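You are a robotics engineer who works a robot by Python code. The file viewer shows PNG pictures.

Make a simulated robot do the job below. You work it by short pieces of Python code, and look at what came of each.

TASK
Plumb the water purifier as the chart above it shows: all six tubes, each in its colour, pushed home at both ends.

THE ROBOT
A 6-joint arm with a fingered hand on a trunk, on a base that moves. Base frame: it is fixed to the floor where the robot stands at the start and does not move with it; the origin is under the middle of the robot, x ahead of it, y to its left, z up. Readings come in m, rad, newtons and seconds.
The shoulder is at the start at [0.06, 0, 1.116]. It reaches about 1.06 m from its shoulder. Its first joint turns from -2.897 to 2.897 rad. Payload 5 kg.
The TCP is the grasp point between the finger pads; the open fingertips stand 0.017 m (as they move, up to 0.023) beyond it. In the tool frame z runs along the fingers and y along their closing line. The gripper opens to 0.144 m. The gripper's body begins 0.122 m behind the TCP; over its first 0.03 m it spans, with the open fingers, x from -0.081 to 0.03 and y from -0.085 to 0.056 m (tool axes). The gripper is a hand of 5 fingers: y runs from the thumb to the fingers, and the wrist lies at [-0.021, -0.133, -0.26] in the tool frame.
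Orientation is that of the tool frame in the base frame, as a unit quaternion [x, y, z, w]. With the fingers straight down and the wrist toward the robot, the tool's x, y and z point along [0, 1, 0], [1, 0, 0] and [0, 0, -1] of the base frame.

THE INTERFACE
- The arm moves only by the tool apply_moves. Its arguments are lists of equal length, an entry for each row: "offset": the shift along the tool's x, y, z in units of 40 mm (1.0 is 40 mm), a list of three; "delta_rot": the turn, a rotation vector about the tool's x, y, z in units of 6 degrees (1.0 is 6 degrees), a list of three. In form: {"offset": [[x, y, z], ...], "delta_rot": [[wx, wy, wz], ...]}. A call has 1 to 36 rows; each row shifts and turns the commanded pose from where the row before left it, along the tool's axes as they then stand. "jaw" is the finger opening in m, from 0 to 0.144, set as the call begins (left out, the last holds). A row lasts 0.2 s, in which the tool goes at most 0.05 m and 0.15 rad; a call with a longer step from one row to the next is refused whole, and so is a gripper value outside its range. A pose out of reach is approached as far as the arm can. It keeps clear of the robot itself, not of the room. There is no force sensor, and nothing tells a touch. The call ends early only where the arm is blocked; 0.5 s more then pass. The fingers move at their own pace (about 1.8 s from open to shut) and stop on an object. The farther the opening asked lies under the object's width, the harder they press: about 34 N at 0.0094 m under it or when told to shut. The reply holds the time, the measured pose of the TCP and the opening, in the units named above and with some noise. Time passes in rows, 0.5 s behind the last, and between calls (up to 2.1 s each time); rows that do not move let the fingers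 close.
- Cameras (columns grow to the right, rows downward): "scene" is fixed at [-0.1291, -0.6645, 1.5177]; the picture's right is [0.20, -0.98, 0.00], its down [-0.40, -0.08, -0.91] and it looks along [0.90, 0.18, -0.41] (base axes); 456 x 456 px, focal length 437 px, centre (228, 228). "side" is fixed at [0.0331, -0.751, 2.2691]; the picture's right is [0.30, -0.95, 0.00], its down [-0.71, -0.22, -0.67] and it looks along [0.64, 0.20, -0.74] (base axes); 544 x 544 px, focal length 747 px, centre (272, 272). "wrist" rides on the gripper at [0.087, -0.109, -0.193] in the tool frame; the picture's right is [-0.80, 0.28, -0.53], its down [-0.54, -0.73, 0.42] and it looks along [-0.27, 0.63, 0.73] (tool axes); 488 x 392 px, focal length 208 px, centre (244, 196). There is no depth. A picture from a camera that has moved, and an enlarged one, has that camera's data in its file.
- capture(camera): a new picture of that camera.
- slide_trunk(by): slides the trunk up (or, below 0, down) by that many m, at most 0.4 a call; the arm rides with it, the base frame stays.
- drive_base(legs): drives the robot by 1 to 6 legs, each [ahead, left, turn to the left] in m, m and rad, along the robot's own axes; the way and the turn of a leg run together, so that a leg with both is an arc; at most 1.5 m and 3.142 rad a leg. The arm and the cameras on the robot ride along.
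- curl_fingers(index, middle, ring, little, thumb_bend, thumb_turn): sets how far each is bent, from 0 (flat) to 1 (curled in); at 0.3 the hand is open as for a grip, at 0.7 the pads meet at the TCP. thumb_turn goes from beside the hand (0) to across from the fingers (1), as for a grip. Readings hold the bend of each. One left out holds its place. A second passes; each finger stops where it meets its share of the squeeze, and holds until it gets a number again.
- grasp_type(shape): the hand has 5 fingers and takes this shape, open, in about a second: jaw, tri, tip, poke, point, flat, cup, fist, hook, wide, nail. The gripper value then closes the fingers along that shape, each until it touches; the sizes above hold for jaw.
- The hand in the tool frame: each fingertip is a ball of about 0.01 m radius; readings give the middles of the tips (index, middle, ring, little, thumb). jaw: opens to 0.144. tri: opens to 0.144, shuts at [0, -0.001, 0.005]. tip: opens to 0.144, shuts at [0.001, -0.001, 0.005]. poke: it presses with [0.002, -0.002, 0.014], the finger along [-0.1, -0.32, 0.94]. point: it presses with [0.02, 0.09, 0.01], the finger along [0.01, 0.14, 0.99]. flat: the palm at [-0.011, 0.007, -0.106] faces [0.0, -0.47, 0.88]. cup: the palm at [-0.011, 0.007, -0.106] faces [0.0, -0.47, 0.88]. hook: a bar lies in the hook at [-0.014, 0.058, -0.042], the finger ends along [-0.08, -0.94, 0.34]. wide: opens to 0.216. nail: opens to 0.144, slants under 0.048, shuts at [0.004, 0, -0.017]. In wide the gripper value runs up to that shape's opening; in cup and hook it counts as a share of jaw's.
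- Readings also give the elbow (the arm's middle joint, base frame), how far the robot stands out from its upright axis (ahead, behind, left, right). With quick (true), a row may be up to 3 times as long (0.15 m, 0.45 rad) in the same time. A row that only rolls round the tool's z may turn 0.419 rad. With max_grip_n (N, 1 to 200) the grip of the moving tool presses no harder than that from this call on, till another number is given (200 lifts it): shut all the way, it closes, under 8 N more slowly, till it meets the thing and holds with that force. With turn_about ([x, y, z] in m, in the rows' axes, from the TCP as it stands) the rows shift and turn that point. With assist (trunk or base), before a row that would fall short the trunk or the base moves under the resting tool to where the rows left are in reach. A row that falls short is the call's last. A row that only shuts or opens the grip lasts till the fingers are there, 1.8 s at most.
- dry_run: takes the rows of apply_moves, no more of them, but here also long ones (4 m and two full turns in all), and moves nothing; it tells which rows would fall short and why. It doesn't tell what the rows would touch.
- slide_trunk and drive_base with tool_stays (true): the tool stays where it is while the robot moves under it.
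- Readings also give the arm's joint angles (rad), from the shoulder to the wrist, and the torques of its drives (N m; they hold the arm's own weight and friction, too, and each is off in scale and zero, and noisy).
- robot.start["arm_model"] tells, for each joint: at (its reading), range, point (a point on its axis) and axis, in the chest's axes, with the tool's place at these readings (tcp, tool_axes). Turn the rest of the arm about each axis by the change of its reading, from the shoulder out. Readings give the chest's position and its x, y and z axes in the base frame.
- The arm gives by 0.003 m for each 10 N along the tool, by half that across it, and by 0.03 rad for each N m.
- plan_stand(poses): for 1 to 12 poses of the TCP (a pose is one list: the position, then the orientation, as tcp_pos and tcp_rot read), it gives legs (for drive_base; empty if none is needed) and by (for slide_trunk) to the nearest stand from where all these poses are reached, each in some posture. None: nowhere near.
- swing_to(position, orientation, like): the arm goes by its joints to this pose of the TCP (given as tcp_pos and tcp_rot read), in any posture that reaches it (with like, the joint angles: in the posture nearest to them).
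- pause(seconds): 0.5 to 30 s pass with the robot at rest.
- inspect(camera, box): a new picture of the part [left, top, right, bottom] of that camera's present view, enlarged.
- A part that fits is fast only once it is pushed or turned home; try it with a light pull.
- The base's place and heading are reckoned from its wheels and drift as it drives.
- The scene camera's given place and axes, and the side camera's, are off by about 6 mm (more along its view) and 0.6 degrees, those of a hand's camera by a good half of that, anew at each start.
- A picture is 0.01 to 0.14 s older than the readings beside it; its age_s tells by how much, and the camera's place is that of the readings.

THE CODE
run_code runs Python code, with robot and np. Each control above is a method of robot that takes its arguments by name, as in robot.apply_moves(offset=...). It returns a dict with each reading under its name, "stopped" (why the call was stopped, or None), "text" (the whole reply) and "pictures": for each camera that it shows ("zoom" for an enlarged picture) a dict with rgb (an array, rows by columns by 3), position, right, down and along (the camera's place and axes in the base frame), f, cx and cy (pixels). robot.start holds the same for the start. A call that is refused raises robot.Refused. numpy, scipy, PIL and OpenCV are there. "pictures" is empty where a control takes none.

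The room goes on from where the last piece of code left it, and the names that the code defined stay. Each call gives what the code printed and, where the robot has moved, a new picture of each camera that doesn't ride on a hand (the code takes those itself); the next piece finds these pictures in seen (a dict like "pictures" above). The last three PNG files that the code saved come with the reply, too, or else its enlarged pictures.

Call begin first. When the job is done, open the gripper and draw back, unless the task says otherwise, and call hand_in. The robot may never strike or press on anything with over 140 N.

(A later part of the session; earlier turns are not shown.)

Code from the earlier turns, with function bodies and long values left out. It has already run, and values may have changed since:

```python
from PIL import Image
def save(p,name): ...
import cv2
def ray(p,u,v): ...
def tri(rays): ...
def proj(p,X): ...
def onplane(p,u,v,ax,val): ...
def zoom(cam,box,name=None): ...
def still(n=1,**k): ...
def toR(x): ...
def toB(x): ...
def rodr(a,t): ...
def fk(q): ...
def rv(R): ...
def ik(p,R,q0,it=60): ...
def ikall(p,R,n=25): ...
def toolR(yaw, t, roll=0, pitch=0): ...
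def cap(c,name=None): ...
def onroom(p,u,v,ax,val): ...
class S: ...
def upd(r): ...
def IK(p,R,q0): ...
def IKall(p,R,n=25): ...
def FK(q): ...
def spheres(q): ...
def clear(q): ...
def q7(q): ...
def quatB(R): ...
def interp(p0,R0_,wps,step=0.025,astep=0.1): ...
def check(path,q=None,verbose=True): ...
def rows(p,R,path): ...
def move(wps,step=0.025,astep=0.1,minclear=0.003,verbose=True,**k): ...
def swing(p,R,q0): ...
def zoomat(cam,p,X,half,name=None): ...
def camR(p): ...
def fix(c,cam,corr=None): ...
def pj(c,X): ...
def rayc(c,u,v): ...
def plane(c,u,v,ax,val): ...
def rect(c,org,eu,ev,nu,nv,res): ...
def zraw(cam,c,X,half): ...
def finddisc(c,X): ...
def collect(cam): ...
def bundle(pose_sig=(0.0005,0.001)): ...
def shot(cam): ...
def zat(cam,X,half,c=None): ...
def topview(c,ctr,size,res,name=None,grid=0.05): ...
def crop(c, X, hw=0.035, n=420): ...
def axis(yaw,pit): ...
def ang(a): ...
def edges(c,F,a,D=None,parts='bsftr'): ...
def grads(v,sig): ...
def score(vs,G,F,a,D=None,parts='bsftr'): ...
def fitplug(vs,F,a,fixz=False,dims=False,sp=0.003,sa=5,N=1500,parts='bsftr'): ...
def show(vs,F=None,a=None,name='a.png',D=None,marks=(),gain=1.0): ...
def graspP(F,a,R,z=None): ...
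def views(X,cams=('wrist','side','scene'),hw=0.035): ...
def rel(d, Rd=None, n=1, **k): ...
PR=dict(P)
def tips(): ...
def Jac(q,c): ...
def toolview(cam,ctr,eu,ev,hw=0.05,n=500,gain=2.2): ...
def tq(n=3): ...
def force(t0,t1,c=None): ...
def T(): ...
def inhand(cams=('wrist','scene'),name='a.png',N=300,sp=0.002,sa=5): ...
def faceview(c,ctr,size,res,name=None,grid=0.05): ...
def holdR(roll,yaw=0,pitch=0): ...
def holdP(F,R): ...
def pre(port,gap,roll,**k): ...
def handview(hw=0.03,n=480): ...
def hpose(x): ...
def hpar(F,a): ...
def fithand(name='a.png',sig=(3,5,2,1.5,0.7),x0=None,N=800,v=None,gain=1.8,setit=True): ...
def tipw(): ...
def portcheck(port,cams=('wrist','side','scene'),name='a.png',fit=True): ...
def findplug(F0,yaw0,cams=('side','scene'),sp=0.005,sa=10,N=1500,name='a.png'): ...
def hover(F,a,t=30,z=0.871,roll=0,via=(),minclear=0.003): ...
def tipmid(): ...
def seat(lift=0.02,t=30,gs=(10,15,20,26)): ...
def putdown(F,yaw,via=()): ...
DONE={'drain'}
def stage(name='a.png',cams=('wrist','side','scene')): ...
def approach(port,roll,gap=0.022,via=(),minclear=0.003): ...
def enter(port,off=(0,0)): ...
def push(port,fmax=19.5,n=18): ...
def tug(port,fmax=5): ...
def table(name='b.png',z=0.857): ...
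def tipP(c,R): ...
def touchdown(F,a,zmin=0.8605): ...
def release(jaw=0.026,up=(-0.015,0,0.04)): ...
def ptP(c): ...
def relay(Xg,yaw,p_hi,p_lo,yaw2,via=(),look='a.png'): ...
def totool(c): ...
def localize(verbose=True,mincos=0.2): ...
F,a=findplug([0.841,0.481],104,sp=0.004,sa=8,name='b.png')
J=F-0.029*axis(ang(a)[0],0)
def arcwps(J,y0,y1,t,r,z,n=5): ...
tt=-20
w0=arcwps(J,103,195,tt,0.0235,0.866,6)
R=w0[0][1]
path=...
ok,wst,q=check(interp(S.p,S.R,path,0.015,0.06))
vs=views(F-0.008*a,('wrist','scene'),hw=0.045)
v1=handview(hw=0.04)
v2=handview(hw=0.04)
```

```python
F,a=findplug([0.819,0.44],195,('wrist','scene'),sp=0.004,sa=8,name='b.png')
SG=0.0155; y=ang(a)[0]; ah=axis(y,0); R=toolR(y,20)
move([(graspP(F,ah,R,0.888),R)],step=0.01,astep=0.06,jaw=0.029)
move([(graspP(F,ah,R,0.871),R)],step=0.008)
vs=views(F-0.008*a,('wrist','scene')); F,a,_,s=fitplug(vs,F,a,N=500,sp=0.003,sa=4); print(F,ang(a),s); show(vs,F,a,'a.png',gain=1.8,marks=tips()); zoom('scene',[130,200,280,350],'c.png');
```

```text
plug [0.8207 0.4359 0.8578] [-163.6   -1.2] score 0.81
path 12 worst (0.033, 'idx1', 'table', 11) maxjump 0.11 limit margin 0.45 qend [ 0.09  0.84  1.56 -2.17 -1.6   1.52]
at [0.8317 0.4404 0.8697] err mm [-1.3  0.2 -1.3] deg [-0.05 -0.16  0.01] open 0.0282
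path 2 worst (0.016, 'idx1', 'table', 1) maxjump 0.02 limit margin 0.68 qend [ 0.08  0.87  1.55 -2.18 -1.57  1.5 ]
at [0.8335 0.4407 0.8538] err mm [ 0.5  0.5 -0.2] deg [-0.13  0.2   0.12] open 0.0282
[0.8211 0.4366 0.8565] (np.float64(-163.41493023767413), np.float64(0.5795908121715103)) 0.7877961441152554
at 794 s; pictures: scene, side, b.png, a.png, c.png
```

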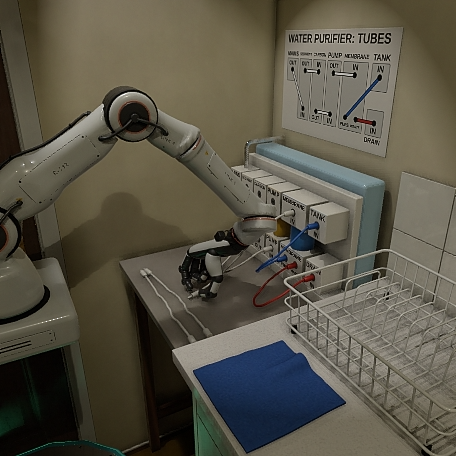

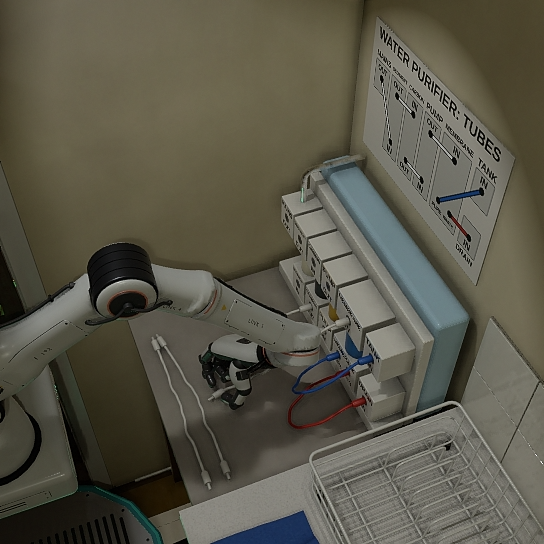

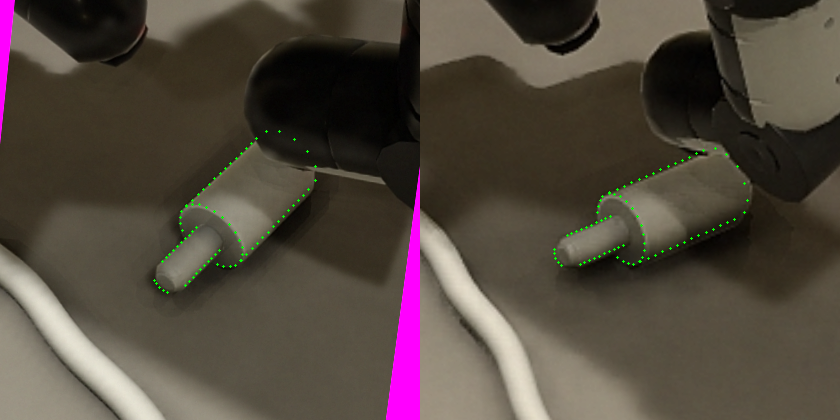

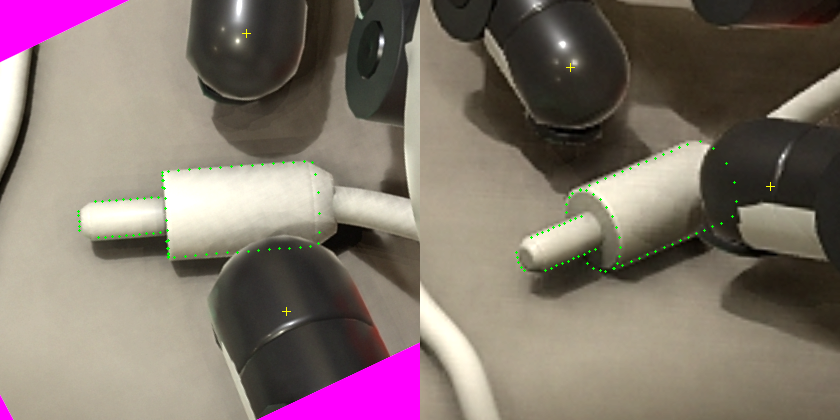

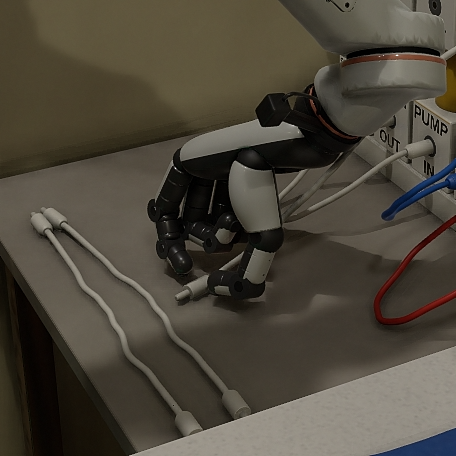

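```python
touchdown(F,a); x=seat(t=22,gs=(12,20,28,30))
path=[([0.81,0.45,0.96],toolR(195,15)),([0.80,0.46,1.09],toolR(190,8)),([0.82,0.49,1.11],toolR(140,12)),([0.88,0.52,1.11],toolR(95,35)),([0.96,0.52,1.11],toolR(55,55)),([1.0,0.50,1.10],toolR(15,48)),([1.035,0.48,1.09],toolR(-15,32,5))]
check(interp(S.p,S.R,path,0.012,0.05))
```

```text
down 8 [0.8361 0.4415 0.8621] [ 0.9 -0.2  4.8] xy err [0.1 0.5]
openings [0.0104, 0.0079, 0.0071, 0.0058, 0.0044, 0.0043]
hand fit s,tilt,side,dy,dz [13.8 18.8  1.3  0.2  0.5] score 0.60 open 0.0043
path 99 worst (0.036, 'idx1', 'table', 0) maxjump 0.20 limit margin 0.12 qend [-0.42  0.49  1.57  2.75 -1.46  0.09]
at 809 s; pictures: scene, side, a.png
```

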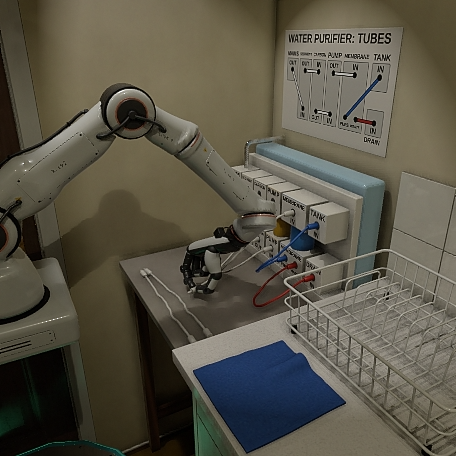

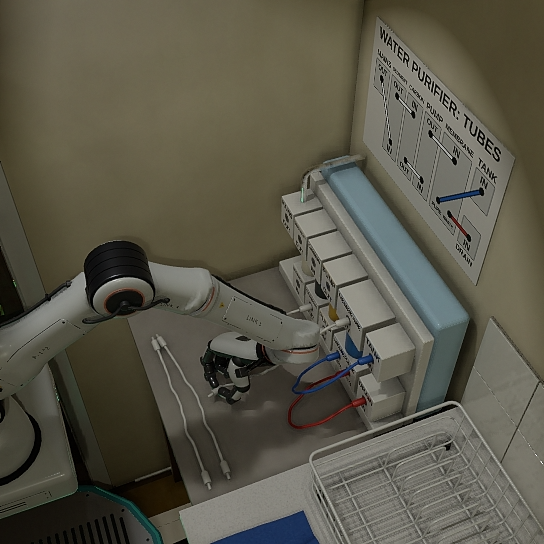

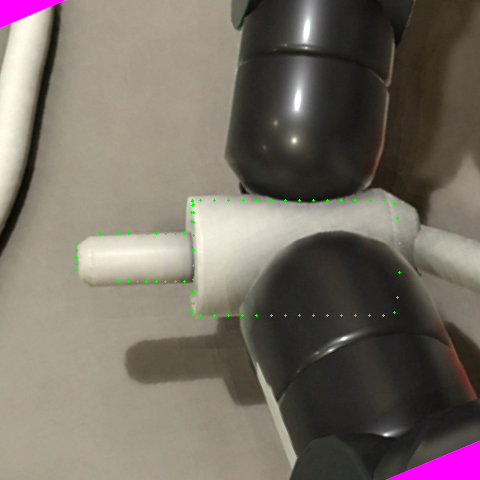

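```python
upd(still(1,jaw=0.0,max_grip_n=22))
move(path[:2],step=0.012,astep=0.05); zoom('scene',[120,130,330,340],'a.png')
move(path[2:4],step=0.012,astep=0.05); zoom('scene',[120,130,330,340],'b.png'); fithand('c.png',sig=(3,6,2,1.5,0.7))
```

```text
path 20 worst (0.036, 'idx1', 'table', 0) maxjump 0.03 limit margin 0.69 qend [ 0.11  0.24  1.83 -2.03 -1.72  1.66]
at [0.7988 0.4597 1.0904] err mm [-1.2 -0.3  0.4] deg [ 0.25 -0.04 -0.12] open 0.0035
path 36 worst (0.156, 'curl3', 'blocks', 34) maxjump 0.04 limit margin 0.33 qend [ 0.14 -0.01  2.24 -1.73 -0.79  2.42]
at [0.8817 0.5182 1.1084] err mm [ 1.7 -1.8 -1.6] deg [ 0.09 -0.04  0.24] open 0.0035
hand fit s,tilt,side,dy,dz [13.6 20.7 -0.2  0.1  0.5] score 0.59 open 0.0035
at 822 s; pictures: scene, side, a.png, b.png, c.png
```

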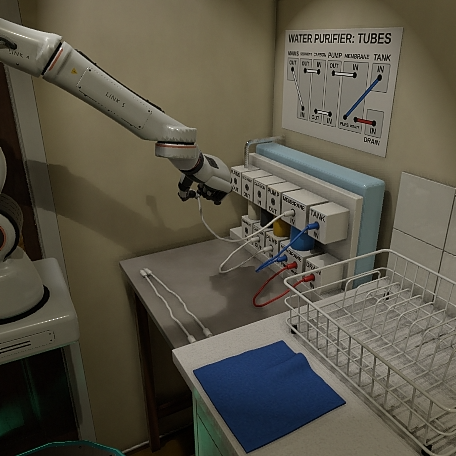

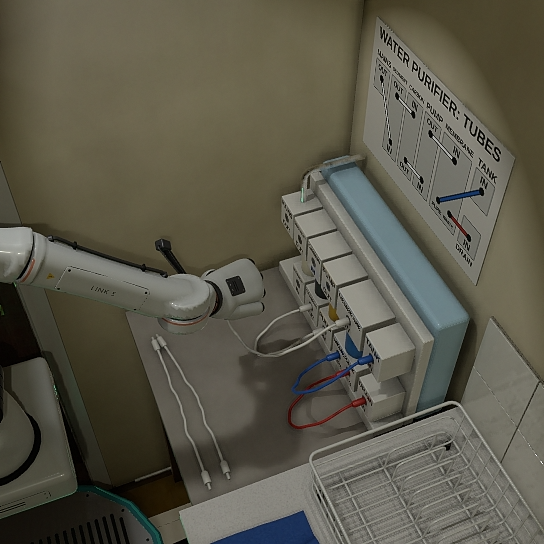

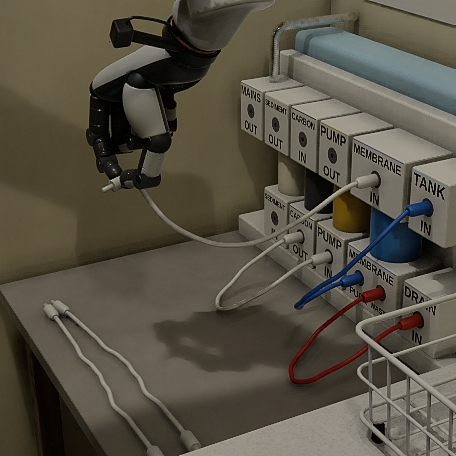

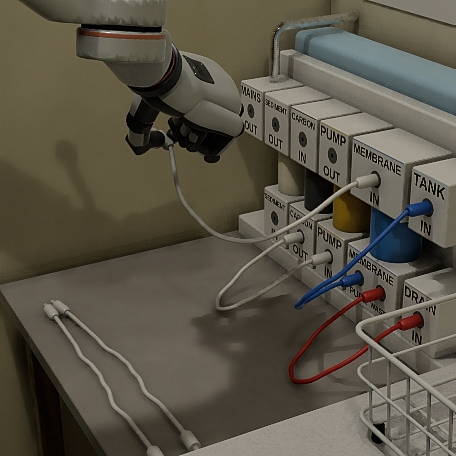

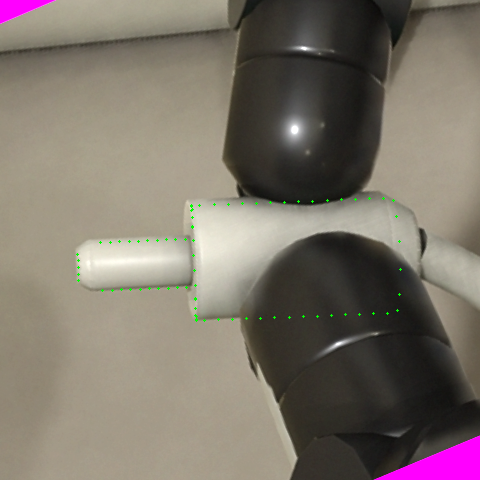

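```python
move(path[4:],step=0.012,astep=0.05)
def stage(name='a.png',cams=('wrist','side','scene'),sa=5):
    fithand(None); pt,Rt,ap,n=localize()
    F=pt+Rt@S.Fh; a=Rt@S.ah; vs=views(F-0.002*a,cams); vs[0]=ap(vs[0])
    F,a,_,s=fitplug(vs,F,a,N=1000,sp=0.0018,sa=sa); show(vs,F,a,name,gain=1.5)
    S.Fh=Rt.T@(F-pt); S.ah=Rt.T@a; print('3-view',np.round(hpar(S.Fh,S.ah),1),'score %.2f'%s)
stage()
```

```text
path 43 worst (0.052, 'th1', 'blocks', 42) maxjump 0.20 limit margin 0.12 qend [-0.42  0.49  1.57  2.74 -1.46  0.09]
at [1.034  0.4804 1.0912] err mm [-1.   0.4  1.2] deg [-0.16  0.09  0.02] open 0.0024
hand fit s,tilt,side,dy,dz [13.8 18.5  0.7  0.   0.6] score 0.64 open 0.0024
loc ['carb_in', 'pump_out'] d mm [-0.4  0.3  0. ] deg [-0.  0. -0.] sd [0.1 0.1 0.4]
3-view [14.3 15.4 -2.6  0.3 -0.1] score 0.62
at 832 s; pictures: scene, side, a.png
```

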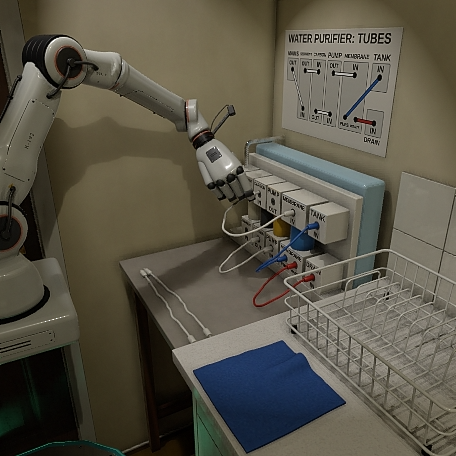

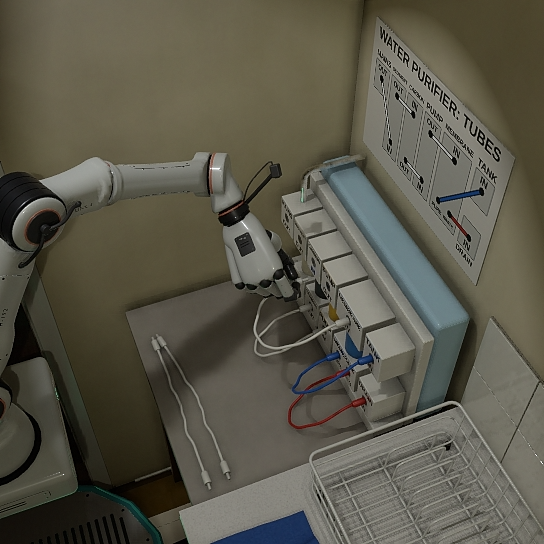

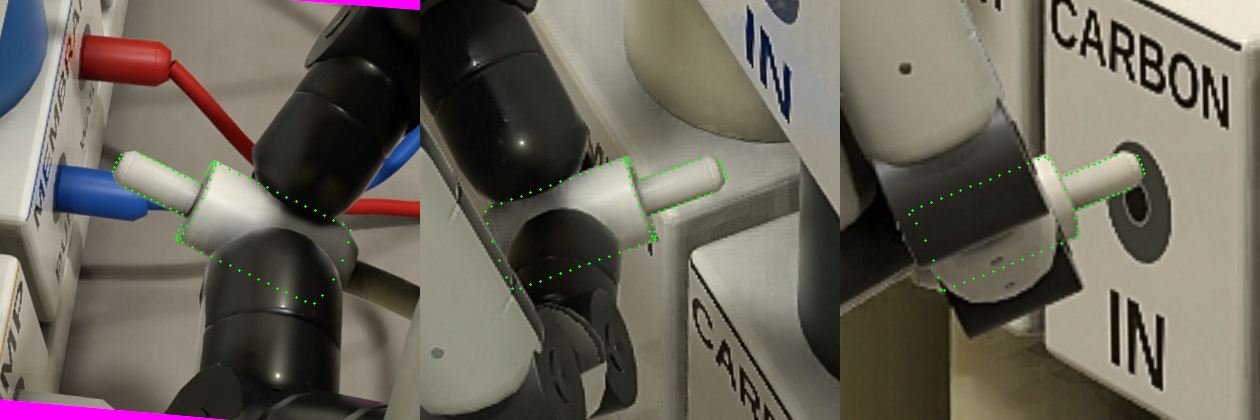

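```python
def rolls(port,rs):
    for roll in rs:
        out=[]
        for gap in (0.022,-0.02):
            p,R=pre(port,gap,roll); q,ok=IK(p,R,S.q if S.q[3]>1 else np.array([-0.4,0.5,1.6,2.5,-1,-0.3])); out.append((ok,np.round(q[3:],2).tolist(),clear(q)))
        print(port,roll,out)
rolls('pump_out',[-10,0,10,20,30]); rolls('carb_in',[0,10,20,30]); rolls('sed_out',[15,25,35]); rolls('mains',[35,45,55]); rolls('sed_in',[20,28,35])
```

```text
pump_out -10 [(True, [2.77, -1.65, -0.27], (0.04, 'th1', 'blocks')), (True, [2.79, -1.7, -0.32], (-0.002, 'th1', 'blocks'))]
pump_out 0 [(True, [2.85, -1.51, -0.39], (0.04, 'th1', 'blocks')), (False, [2.86, -1.56, -0.43], (-0.004, 'th1', 'blocks'))]
pump_out 10 [(False, [2.86, -1.38, -0.52], (0.032, 'idx1', 'blocks')), (False, [2.86, -1.45, -0.55], (-0.012, 'th1', 'blocks'))]
pump_out 20 [(False, [2.86, -1.28, -0.68], (0.019, 'idx1', 'blocks')), (False, [2.86, -1.36, -0.69], (-0.007, 'idx1', 'blocks'))]
pump_out 30 [(False, [2.86, -1.24, -0.83], (0.013, 'idx1', 'blocks')), (False, [2.86, -1.34, -0.82], (0.014, 'idx1', 'blocks'))]
carb_in 0 [(False, [2.86, -1.64, -0.29], (0.024, 'w6', 'wall')), (False, [2.86, -1.71, -0.33], (-0.014, 'th1', 'blocks'))]
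carb_in 10 [(False, [2.86, -1.5, -0.41], (0.021, 'idx1', 'blocks')), (False, [2.86, -1.57, -0.44], (-0.007, 'idx1', 'blocks'))]
carb_in 20 [(False, [2.86, -1.38, -0.54], (0.01, 'idx1', 'blocks')), (False, [2.86, -1.46, -0.56], (0.004, 'idx1', 'blocks'))]
carb_in 30 [(False, [2.86, -1.29, -0.69], (0.008, 'idx1', 'blocks')), (False, [2.86, -1.39, -0.68], (0.019, 'idx1', 'blocks'))]
sed_out 15 [(False, [2.86, -1.57, -0.35], (0.009, 'w6', 'wall')), (False, [2.86, -1.67, -0.37], (0.007, 'w6', 'wall'))]
sed_out 25 [(False, [2.86, -1.43, -0.48], (0.01, 'idx1', 'blocks')), (False, [2.86, -1.53, -0.49], (0.026, 'idx1', 'blocks'))]
sed_out 35 [(False, [2.86, -1.33, -0.62], (0.018, 'idx1', 'blocks')), (False, [2.86, -1.44, -0.6], (0.023, 'idx1', 'back'))]
mains 35 [(False, [2.86, -1.42, -0.47], (0.018, 'w6', 'wall')), (False, [2.86, -1.55, -0.46], (0.014, 'w6', 'wall'))]
mains 45 [(False, [2.86, -1.32, -0.61], (0.037, 'idx1', 'blocks')), (False, [2.86, -1.45, -0.58], (0.007, 'idx1', 'back'))]
mains 55 [(False, [2.86, -1.29, -0.74], (0.035, 'idx1', 'back')), (False, [2.86, -1.41, -0.68], (0.002, 'idx1', 'back'))]
sed_in 20 [(False, [2.86, -1.15, -0.41], (0.021, 'idx1', 'blocks')), (False, [2.86, -1.24, -0.44], (-0.019, 'knuck', 'blocks'))]
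sed_in 28 [(False, [2.86, -1.02, -0.55], (0.012, 'idx1', 'blocks')), (False, [2.86, -1.12, -0.57], (-0.021, 'knuck', 'blocks'))]
sed_in 35 [(False, [2.86, -0.93, -0.7], (0.001, 'idx2', 'blocks')), (False, [2.86, -1.04, -0.71], (-0.021, 'knuck', 'blocks'))]
at 832 s; pictures: none, as the robot has not moved
```

```python
approach('pump_out',-9)
d,f=enter('pump_out'); show([handview()],S.Fh,S.ah,'a.png',gain=1.6)
if d>4.5: push('pump_out'); tug('pump_out')
print(S.q)
```

```text
path 9 worst (0.04, 'th1', 'blocks', 8) maxjump 0.05 limit margin 0.09 qend [-0.39  0.65  1.37  2.78 -1.64 -0.28]
at [1.0512 0.464  1.0649] err mm [ 1.5  0.3 -1.1] deg [-0.29 -0.16 -0.21] open 0.0024
hand fit s,tilt,side,dy,dz [14.4 17.1 -2.   0.3  0. ] score 0.62 open 0.0024
loc [] d mm [0. 0. 0.] deg [0. 0. 0.] sd [1. 1. 1.]
tip by reading [-20.4  -0.3  -1.9] by discs [-20.6  -0.6  -1.7] dir [-1.1 -1.4]
enter [(-3.4, 0.1), (0.5, -0.8), (0.1, -0.5), (1.3, -0.8), (2.7, -1.6), (2.4, -3.1), (3.1, -3.8), (6.5, -4.0)] lat [-1.  -1.7] [-4.   0.3 -0.4]
push [(5.9, -3.1), (9.0, -4.8), (9.3, -5.8), (9.9, -9.3), (11.1, -11.7), (11.4, -14.5), (14.5, -10.0), (14.7, -10.6), (14.9, -15.1), (15.1, -19.2), (15.8, -20.9)] lat [ 0.1 -1.1] [-20.9  -1.8  -1.5] open 0.0013
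tug [(16.4, -15.0), (16.4, -8.5), (16.2, -5.4), (15.4, 2.6), (14.5, 6.5)]
[-0.377  0.757  1.197  2.803 -1.688 -0.319]
at 850 s; pictures: scene, side, b.png, a.png
```

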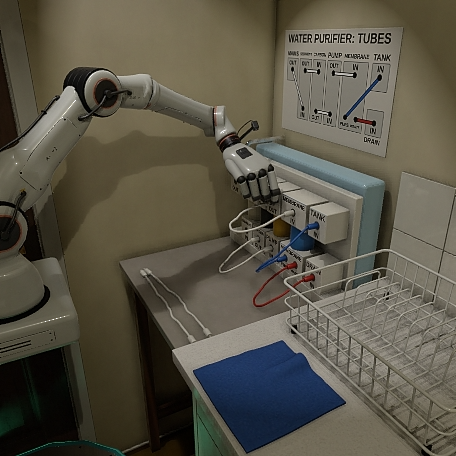

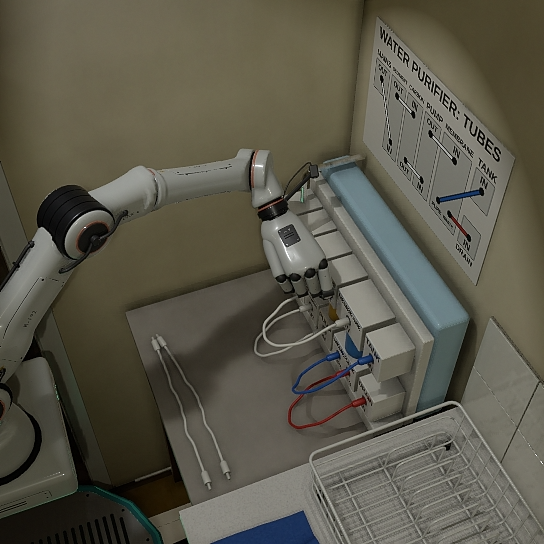

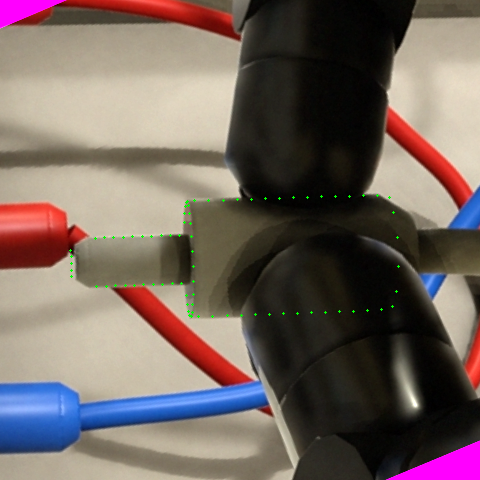

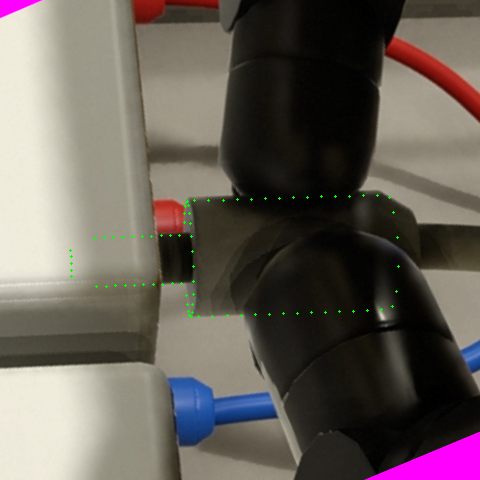

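```python
release(); move([([1.0,0.50,1.16],toolR(10,38,0))],step=0.02); DONE.add('pump_out')
portcheck('pump_out'); move([([0.97,0.57,1.14],toolR(20,45,15))],step=0.02); table()
```

```text
path 5 worst (0.045, 'th1', 'blocks', 0) maxjump 0.17 limit margin 0.12 qend [-0.45  0.15  1.94  2.38 -1.11 -0.15]
at [0.9992 0.5009 1.1593] err mm [-0.8  0.9 -0.7] deg [-0.09 -0.29 -0.05] open 0.0269
pump_out face rel port mm [-0.4  0.4 -0.3] [-0.5  0.9] score 0.76
path 4 worst (0.105, 'w6', 'wall', 0) maxjump 0.10 limit margin 0.45 qend [-0.46  0.03  2.12  2.31 -0.72 -0.16]
at [0.9704 0.57   1.1404] err mm [ 0.4 -0.   0.4] deg [-0.26 -0.03 -0.07] open 0.0269
at 857 s; pictures: scene, side, a.png, b.png
```

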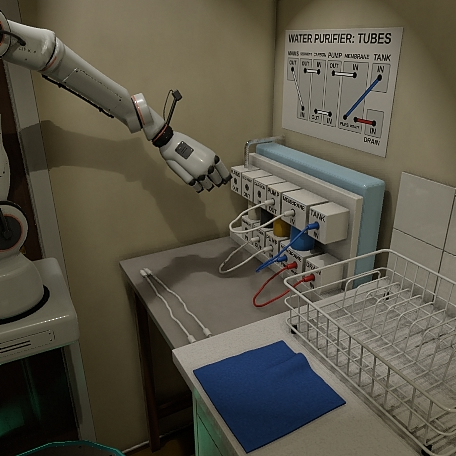

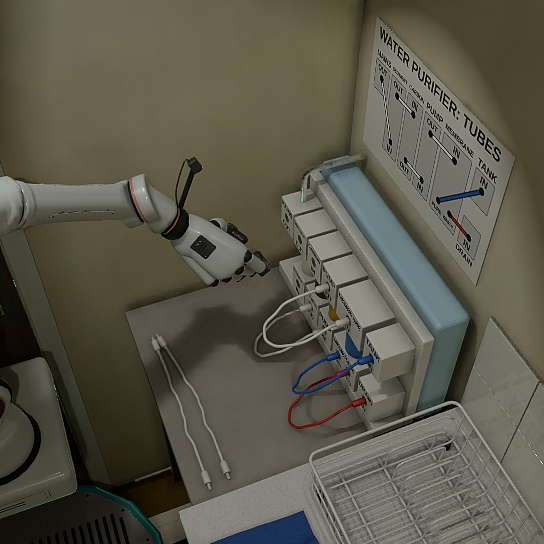

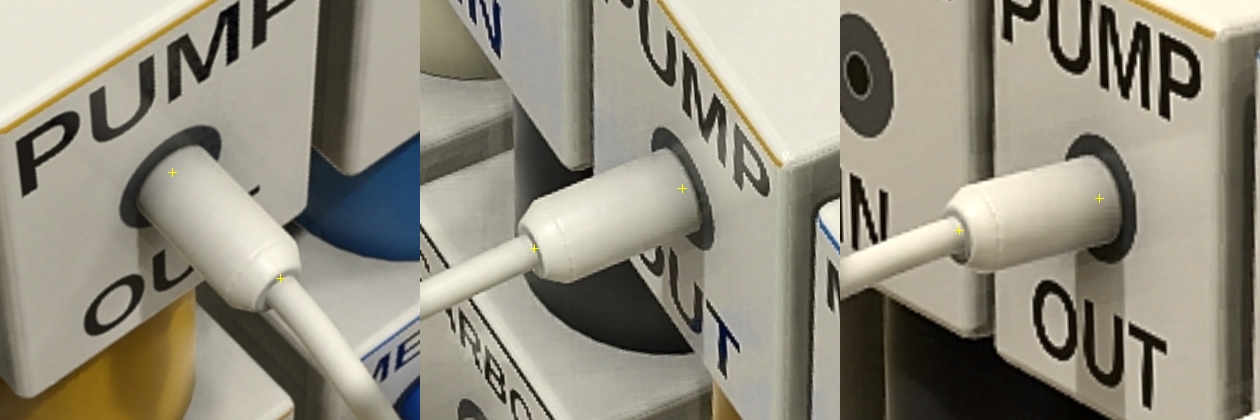

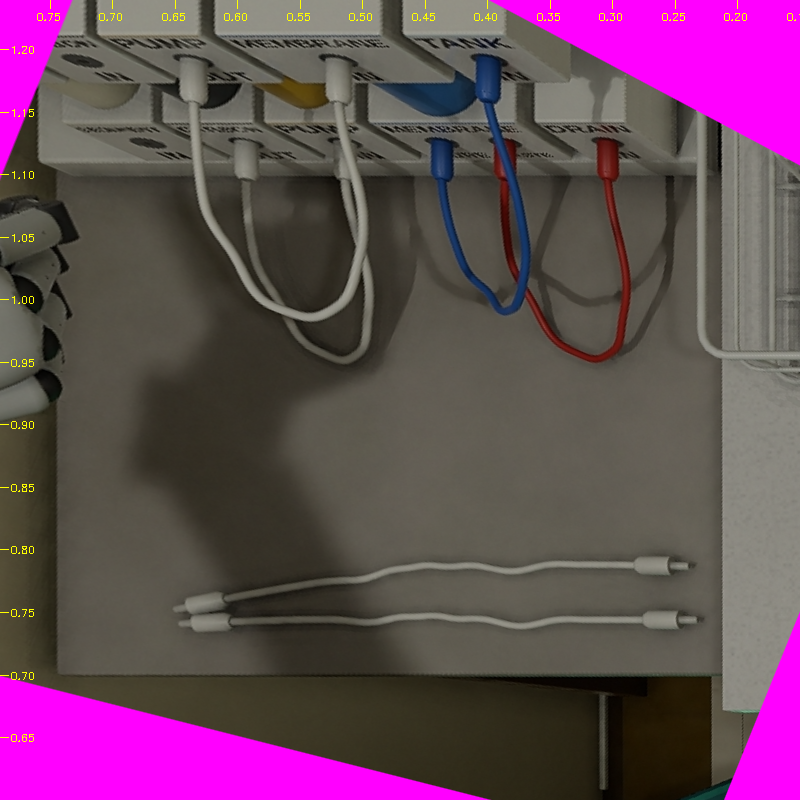

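```python
S.Fh,S.ah=hpose([16,19,0,0,0]); Q0=np.array([-0.45,0.55,1.5,-0.8,1.0,2.3])
def rolls(port,rs):
    for roll in rs:
        out=[]
        for gap in (0.022,-0.017):
            p,R=pre(port,gap,roll); q,ok=IK(p,R,Q0); out.append((ok,np.round(q[3:],2).tolist(),clear(q)))
        print(port,roll,out)
rolls('carb_in',[5,12,20]); rolls('sed_out',[18,25]); rolls('mains',[35,42,50]); rolls('sed_in',[18,22,26])
for c,y,t in [([0.786,0.45,0.863],90,12),([0.786,0.45,0.863],105,12),([0.78,0.49,0.863],100,5),([0.745,0.61,0.863],90,28),([0.745,0.61,0.90],90,28),([0.84,0.62,0.863],90,28),([0.76,0.62,0.863],180,22)]:
    R=toolR(y,t); print(c,y,t,[(np.round(q,2).tolist(),clear(q)) for q in IKall(tipP(c,R),R)])
```

```text
carb_in 5 [(True, [-1.1, 1.44, 1.97], (0.044, 'idx1', 'blocks')), (True, [-1.1, 1.49, 1.89], (0.005, 'idx1', 'blocks'))]
carb_in 12 [(True, [-0.96, 1.33, 1.96], (0.044, 'idx1', 'blocks')), (True, [-0.96, 1.39, 1.89], (0.005, 'idx1', 'blocks'))]
carb_in 20 [(True, [-0.78, 1.22, 1.93], (0.044, 'idx1', 'blocks')), (True, [-0.79, 1.28, 1.86], (0.005, 'idx1', 'blocks'))]
sed_out 18 [(True, [-0.86, 1.36, 1.98], (0.031, 'w6', 'wall')), (True, [-0.87, 1.42, 1.9], (0.005, 'idx1', 'blocks'))]
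sed_out 25 [(True, [-0.71, 1.24, 1.96], (0.044, 'idx1', 'blocks')), (True, [-0.71, 1.31, 1.89], (0.005, 'idx1', 'blocks'))]
mains 35 [(True, [-0.52, 1.17, 1.98], (0.017, 'th1', 'wall')), (True, [-0.53, 1.25, 1.91], (0.005, 'idx1', 'blocks'))]
mains 42 [(True, [-0.35, 1.06, 1.93], (0.022, 'th1', 'wall')), (True, [-0.36, 1.14, 1.87], (0.005, 'idx1', 'blocks'))]
mains 50 [(True, [-0.13, 0.96, 1.82], (0.029, 'th1', 'wall')), (True, [-0.15, 1.03, 1.78], (0.005, 'idx1', 'blocks'))]
sed_in 18 [(True, [-0.84, 1.06, 2.24], (0.031, 'w6', 'wall')), (True, [-0.84, 1.13, 2.15], (0.005, 'idx1', 'blocks'))]
sed_in 22 [(True, [-0.76, 0.99, 2.22], (0.042, 'cam', 'blocks')), (True, [-0.75, 1.05, 2.13], (0.005, 'idx1', 'blocks'))]
sed_in 26 [(True, [-0.67, 0.91, 2.19], (0.043, 'cam', 'blocks')), (True, [-0.66, 0.98, 2.11], (0.005, 'idx1', 'blocks'))]
[0.786, 0.45, 0.863] 90 12 []
[0.786, 0.45, 0.863] 105 12 [([0.18, 0.39, 2.52, -0.81, -0.6, 0.8], (0.008, 'idx1', 'table')), ([0.18, 0.39, 2.52, 2.02, 0.6, -2.65], (0.008, 'idx1', 'table'))]
[0.78, 0.49, 0.863] 100 5 []
[0.745, 0.61, 0.863] 90 28 []
[0.745, 0.61, 0.9] 90 28 []
[0.84, 0.62, 0.863] 90 28 [([-0.26, 0.53, 2.4, 2.58, 0.68, -2.48], (0.008, 'idx1', 'table')), ([-0.26, 0.53, 2.4, -0.21, -0.68, 1.01], (0.008, 'idx1', 'table'))]
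[0.76, 0.62, 0.863] 180 22 [([-0.18, 0.72, 1.9, 0.56, 1.16, -2.26], (0.008, 'idx1', 'table')), ([-0.18, 0.72, 1.9, -1.94, -1.16, 1.52], (0.008, 'idx1', 'table'))]
at 857 s; pictures: none, as the robot has not moved
```

```python
cp0=S.cp.copy()
for dx in (0.05,0.075):
    S.cp=cp0-[dx,0,0]; print('---',dx)
    for port,roll in [('carb_in',10),('sed_out',20),('mains',40),('sed_in',20)]:
        p,R=pre(port,-0.017,roll); q,ok=IK(p,R,Q0); print(port,ok,np.round(q,2),clear(q))
    for c,y,t in [([0.786,0.45,0.863],90,12),([0.786,0.45,0.92],90,12),([0.745,0.61,0.863],90,28),([0.745,0.61,0.90],90,28),([0.84,0.62,0.863],90,28),([0.76,0.62,0.863],180,22),([0.84,0.60,0.863],195,20)]:
        R=toolR(y,t); print(c,y,t,[(np.round(q,2).tolist(),clear(q)[0]) for q in IKall(tipP(c,R),R) if q[4]>0])
S.cp=cp0
```

```text
--- 0.05
carb_in True [-0.35  0.82  1.   -1.02  1.51  1.77] (0.005, 'idx1', 'blocks')
sed_out True [-0.39  0.86  0.91 -0.85  1.5   1.78] (0.005, 'idx1', 'blocks')
mains True [-0.37  0.83  0.95 -0.44  1.3   1.8 ] (0.005, 'idx1', 'blocks')
sed_in True [-0.39  1.    1.03 -0.79  1.2   2.01] (0.005, 'idx1', 'blocks')
[0.786, 0.45, 0.863] 90 12 [([0.07, 0.42, 2.46, 2.49, 0.5, -2.72], 0.008)]
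[0.786, 0.45, 0.92] 90 12 [([0.07, 0.23, 2.49, 2.28, 0.35, -2.41], 0.065)]
[0.745, 0.61, 0.863] 90 28 [([-0.27, 0.49, 2.52, 2.6, 0.78, -2.56], 0.008)]
[0.745, 0.61, 0.9] 90 28 [([-0.27, 0.35, 2.56, 2.58, 0.66, -2.46], 0.045)]
[0.84, 0.62, 0.863] 90 28 [([-0.23, 0.59, 2.26, 2.5, 0.6, -2.37], 0.008)]
[0.76, 0.62, 0.863] 180 22 [([-0.17, 0.8, 1.72, 0.48, 1.25, -2.21], 0.008)]
[0.84, 0.6, 0.863] 195 20 [([-0.16, 1.02, 1.28, 0.16, 1.58, -2.34], 0.008)]
--- 0.075
carb_in True [-0.34  0.92  0.83 -1.03  1.58  1.69] (0.005, 'idx1', 'blocks')
sed_out True [-0.38  0.97  0.7  -0.88  1.6   1.7 ] (0.005, 'idx1', 'blocks')
mains True [-0.35  0.94  0.76 -0.47  1.4   1.75] (0.005, 'idx1', 'blocks')
sed_in True [-0.38  1.09  0.87 -0.8   1.28  1.94] (0.005, 'idx1', 'blocks')
[0.786, 0.45, 0.863] 90 12 [([0.06, 0.45, 2.39, 2.47, 0.46, -2.66], 0.008)]
[0.786, 0.45, 0.92] 90 12 [([0.06, 0.27, 2.41, 2.23, 0.33, -2.34], 0.065)]
[0.745, 0.61, 0.863] 90 28 [([-0.25, 0.51, 2.46, 2.57, 0.73, -2.51], 0.008)]
[0.745, 0.61, 0.9] 90 28 [([-0.25, 0.38, 2.49, 2.54, 0.62, -2.41], 0.045)]
[0.84, 0.62, 0.863] 90 28 [([-0.22, 0.62, 2.18, 2.45, 0.56, -2.31], 0.008)]
[0.76, 0.62, 0.863] 180 22 [([-0.16, 0.85, 1.63, 0.45, 1.29, -2.19], 0.008)]
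[0.84, 0.6, 0.863] 195 20 [([-0.16, 1.09, 1.14, 0.12, 1.65, -2.33], 0.008)]
at 857 s; pictures: none, as the robot has not moved
```

```python
move([([0.95,0.48,1.18],toolR(20,42,10))],step=0.02)
r=upd(robot.drive_base(legs=[[-0.065,0,0]])); print(r['stopped'],S.cp,r['robot x, y, heading'])
tgt=([0.88,0.50,1.13],toolR(50,20))
for q in IKall(np.array(tgt[0]),tgt[1]):
    print(np.round(q,2),min(clear(S.q+(q-S.q)*s) for s in np.linspace(0,1,30)), np.round([FK(S.q+(q-S.q)*s)[0] for s in (0.25,0.5,0.75)],2).tolist())
```

```text
path 6 worst (0.125, 'idx1', 'blocks', 0) maxjump 0.06 limit margin 0.39 qend [-0.31 -0.14  2.18  2.42 -0.73 -0.49]
at [0.9514 0.4803 1.1792] err mm [ 1.4  0.3 -0.8] deg [ 0.17  0.37 -0.01] open 0.0269
None [0.2543 0.3966 1.1754] [0.4684, 0.0583, -0.89]
[-0.27 -0.03  2.1   2.58 -0.62 -1.38] (0.146, 'cam', 'wall') [[0.88, 0.49, 1.17], [0.88, 0.49, 1.15], [0.88, 0.5, 1.14]]
[-0.27 -0.03  2.1  -0.88  0.62  1.45] (0.099, 'th1', 'wall') [[0.95, 0.54, 1.26], [0.93, 0.62, 1.25], [0.89, 0.61, 1.17]]
at 860 s; pictures: scene, side
```

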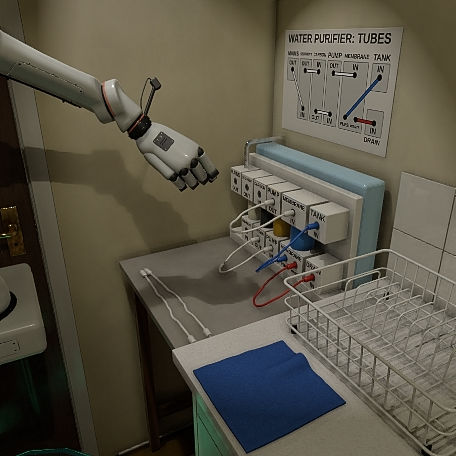

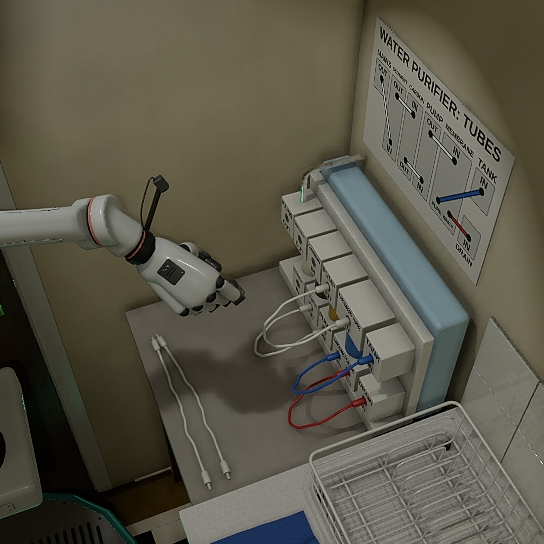

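```python
swing(tgt[0],tgt[1],[-0.27,-0.03,2.1,-0.88,0.62,1.45])
LO=[]
def sight():
    c=shot('wrist'); H,W=c['rgb'].shape[:2]; got=[]
    for k,X in PR.items():
        if k in DONE: continue
        d=(X-c['o'])@c['C']; uv=pj(c,X)
        if d[2]<0.04 or not(10<uv[0]<W-10 and 10<uv[1]<H-10): continue
        z=zat('wrist',X,48,c); b,im=finddisc(z,X)
        if b is not None: z.pop('rgb'); LO.append((S.r['time_s'],k,z,pj(z,b[0]))); got.append((k,np.round((b[0]-X)[1:]*1e3,1).tolist()))
    print(got)
sight()
for p,R_ in [([0.90,0.60,1.08],toolR(50,15)),([0.90,0.58,1.08],toolR(75,5)),([0.90,0.58,1.05],toolR(100,15)),([0.88,0.62,0.97],toolR(100,25))]:
    move([(p,R_)],step=0.02,astep=0.06); sight()
```

```text
swing [-0.27 -0.03  2.1  -0.88  0.62  1.45] (0.099, 'th1', 'wall')
None [0.8797 0.4994 1.1315] [-0.264 -0.033  2.105 -0.869  0.618  1.438]
[('mains', [0.9, -0.5]), ('sed_out', [0.5, -0.6]), ('carb_in', [0.1, -0.7]), ('sed_in', [0.7, -1.5])]
path 6 worst (0.031, 'cam', 'wall', 5) maxjump 0.05 limit margin 0.49 qend [-0.48  0.21  1.92 -1.05  0.8   1.64]
at [0.9015 0.598  1.0771] err mm [ 1.5 -2.  -2.9] deg [-0.24  0.17 -0.07] open 0.0269
[('mains', [-0.3, 0.5]), ('sed_out', [-0.4, 0.4]), ('carb_in', [-0.5, 0.3]), ('sed_in', [-0.3, 0.3])]
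path 8 worst (0.034, 'cam', 'wall', 0) maxjump 0.10 limit margin 0.63 qend [-0.38  0.19  1.92 -0.79  0.62  0.98]
at [0.9    0.5837 1.0804] err mm [0.  3.7 0.4] deg [ 0.28 -0.05  0.25] open 0.0269
[('mains', [0.8, -1.0]), ('sed_out', [0.7, -0.9]), ('carb_in', [0.6, -0.9]), ('sed_in', [0.6, -1.1])]
path 8 worst (0.061, 'cam', 'wall', 0) maxjump 0.27 limit margin 0.58 qend [-0.16  0.24  1.97  0.61  0.4  -0.64]
at [0.9002 0.5771 1.051 ] err mm [ 0.2 -2.9  1. ] deg [-0.4  -0.28 -0.31] open 0.0269
[('mains', [1.0, 0.3]), ('sed_out', [0.9, 0.6]), ('sed_in', [0.7, 0.8])]
path 5 worst (0.119, 'idx1', 'wall', 4) maxjump 0.19 limit margin 0.50 qend [-0.16  0.39  2.06  1.47  0.41 -1.42]
at [0.8788 0.6223 0.9695] err mm [-1.2  2.3 -0.5] deg [ 0.04 -0.11  0.26] open 0.0269
[('mains', [0.4, 0.9]), ('sed_out', [0.5, 0.9]), ('carb_in', [0.7, 0.9])]
at 874 s; pictures: scene, side, 1626_zoom.png, 1627_zoom.png, 1628_zoom.png
```

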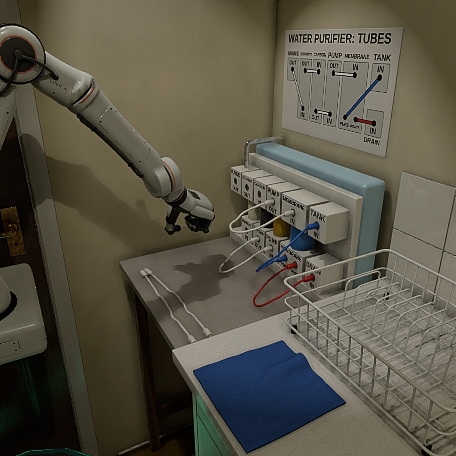

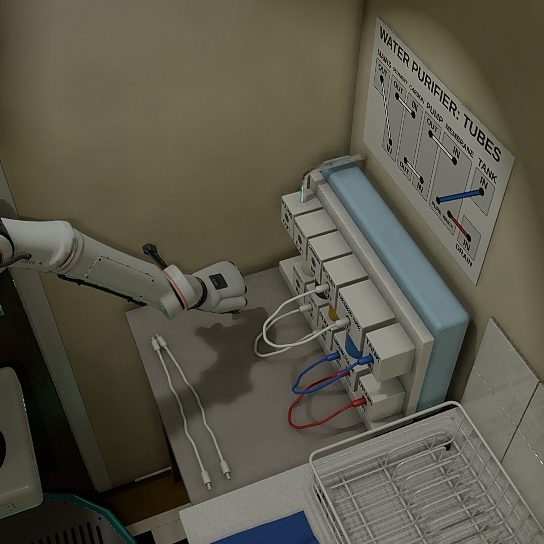

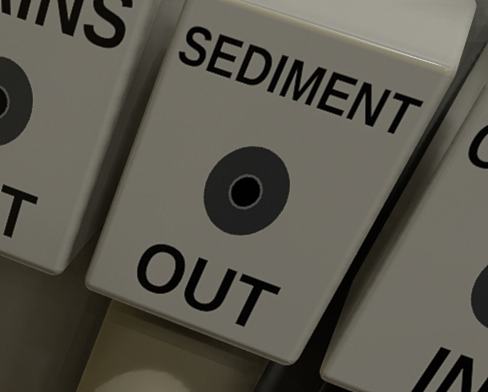

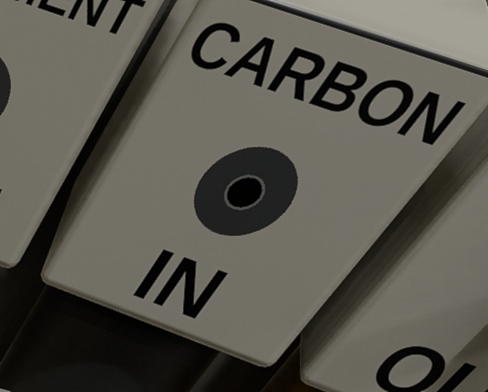

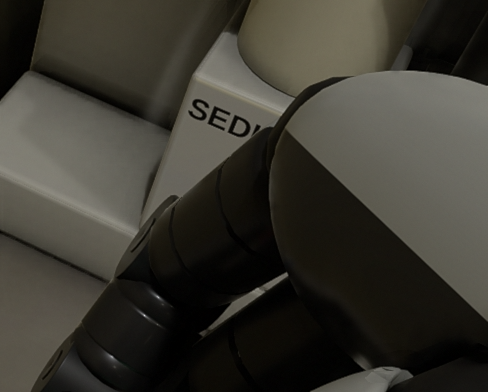

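```python
Xg=np.array([0.7835,0.475,0.853]); R=toolR(100,12)
move([(tipP(Xg+[0,0,0.06],R),R)],step=0.02,astep=0.06,jaw=0.02)
move([(tipP(Xg+[0,0,0.022],R),R)],step=0.012)
c=zat('wrist',Xg,60); im=topview(c,Xg,0.12,0.0002,None,grid=0.02)
for m in tips()+[Xg]:
    cv2.drawMarker(im,(int(300-(m[1]-Xg[1])/0.0002),int(300-(m[0]-Xg[0])/0.0002)),(0,255,0),0,11,1)
Image.fromarray(np.clip(im*1.5,0,255).astype(np.uint8)).save('a.png')
```

```text
path 10 worst (0.058, 'idx1', 'table', 9) maxjump 0.10 limit margin 0.16 qend [ 0.05  0.3   2.4   1.98  0.41 -2.28]
at [0.782  0.473  0.8946] err mm [-2.1 -2.1 -1.2] deg [ 0.29  0.22 -0.15] open 0.0192
path 4 worst (0.02, 'idx1', 'table', 3) maxjump 0.06 limit margin 0.16 qend [ 0.05  0.42  2.39  2.17  0.47 -2.52]
at [0.7861 0.4778 0.8591] err mm [1.9 2.7 1.3] deg [-0.04 -0.19  0.07] open 0.0192
at 878 s; pictures: scene, side, a.png
```

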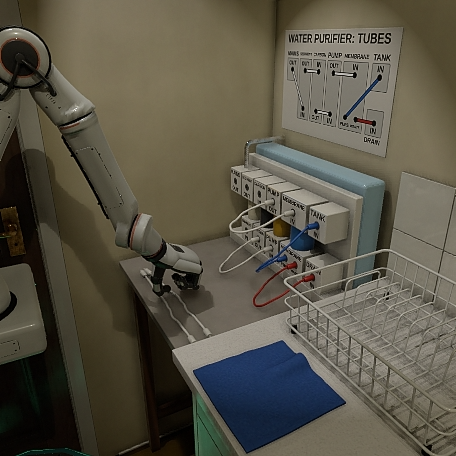

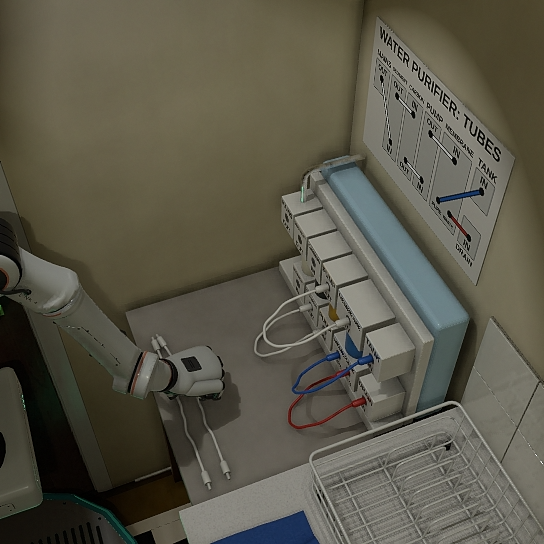

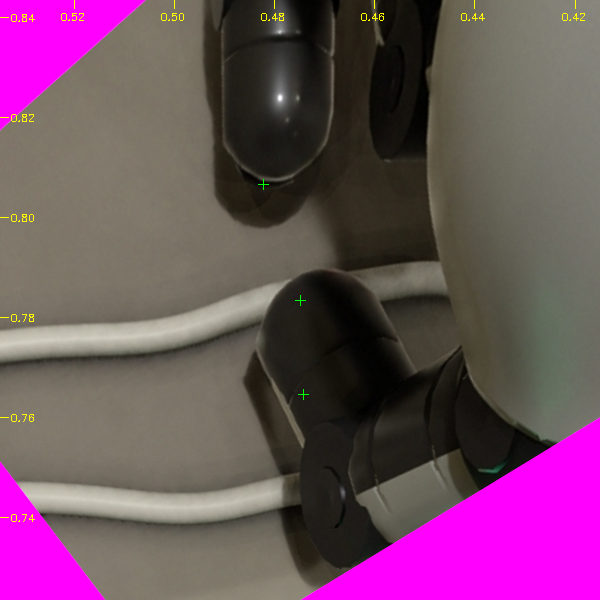

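```python
rel([0,0,0.866-tipmid()[2]],n=2); t0=T()
for i in range(8):
    rel([0,0,-0.001]); f=force(t0,T())
    if (f[2]>3 and tipmid()[2]<0.8635) or tipmid()[2]<0.8608: break
print(tipmid(),f)
upd(still(1,jaw=0.0,max_grip_n=5)); upd(still(4)); rel([0,0,0.03],n=5); show([handview(hw=0.04)],None,None,'a.png',gain=1.6)
R2=toolR(85,12)
move([(tipP([0.885,0.485,0.892],R2),R2)],step=0.008,astep=0.05); move([(tipP([0.88,0.485,0.865],R2),R2)],step=0.008)
upd(still(1,jaw=0.029)); upd(still(3)); rel([0,0,0.04],n=4)
move([([0.86,0.52,1.0],toolR(100,18))],step=0.02,astep=0.06); zoom('scene',[110,200,280,370],'c.png'); table()
```

```text
[0.7845 0.4764 0.8616] [-1.7913 -1.697   4.4374]
path 13 worst (0.037, 'idx1', 'table', 0) maxjump 0.06 limit margin 0.19 qend [-0.06  0.5   2.15  2.66  0.22 -2.54]
at [0.8849 0.4844 0.8736] err mm [-0.8 -0.6 -1.2] deg [-0.11  0.33 -0.21] open 0.0
path 4 worst (0.01, 'idx1', 'table', 3) maxjump 0.03 limit margin 0.11 qend [-0.06  0.56  2.16  2.75  0.29 -2.67]
at [0.8821 0.484  0.8473] err mm [ 1.4 -1.1 -0.5] deg [ 0.15 -0.29 -0.01] open 0.0
path 7 worst (0.066, 'idx1', 'table', 0) maxjump 0.33 limit margin 0.39 qend [-0.    0.23  2.15  1.11  0.44 -1.26]
at [0.8588 0.5208 0.9983] err mm [-1.2  0.8 -1.7] deg [-0.08  0.23 -0.05] open 0.0292
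at 897 s; pictures: scene, side, a.png, c.png, b.png
```

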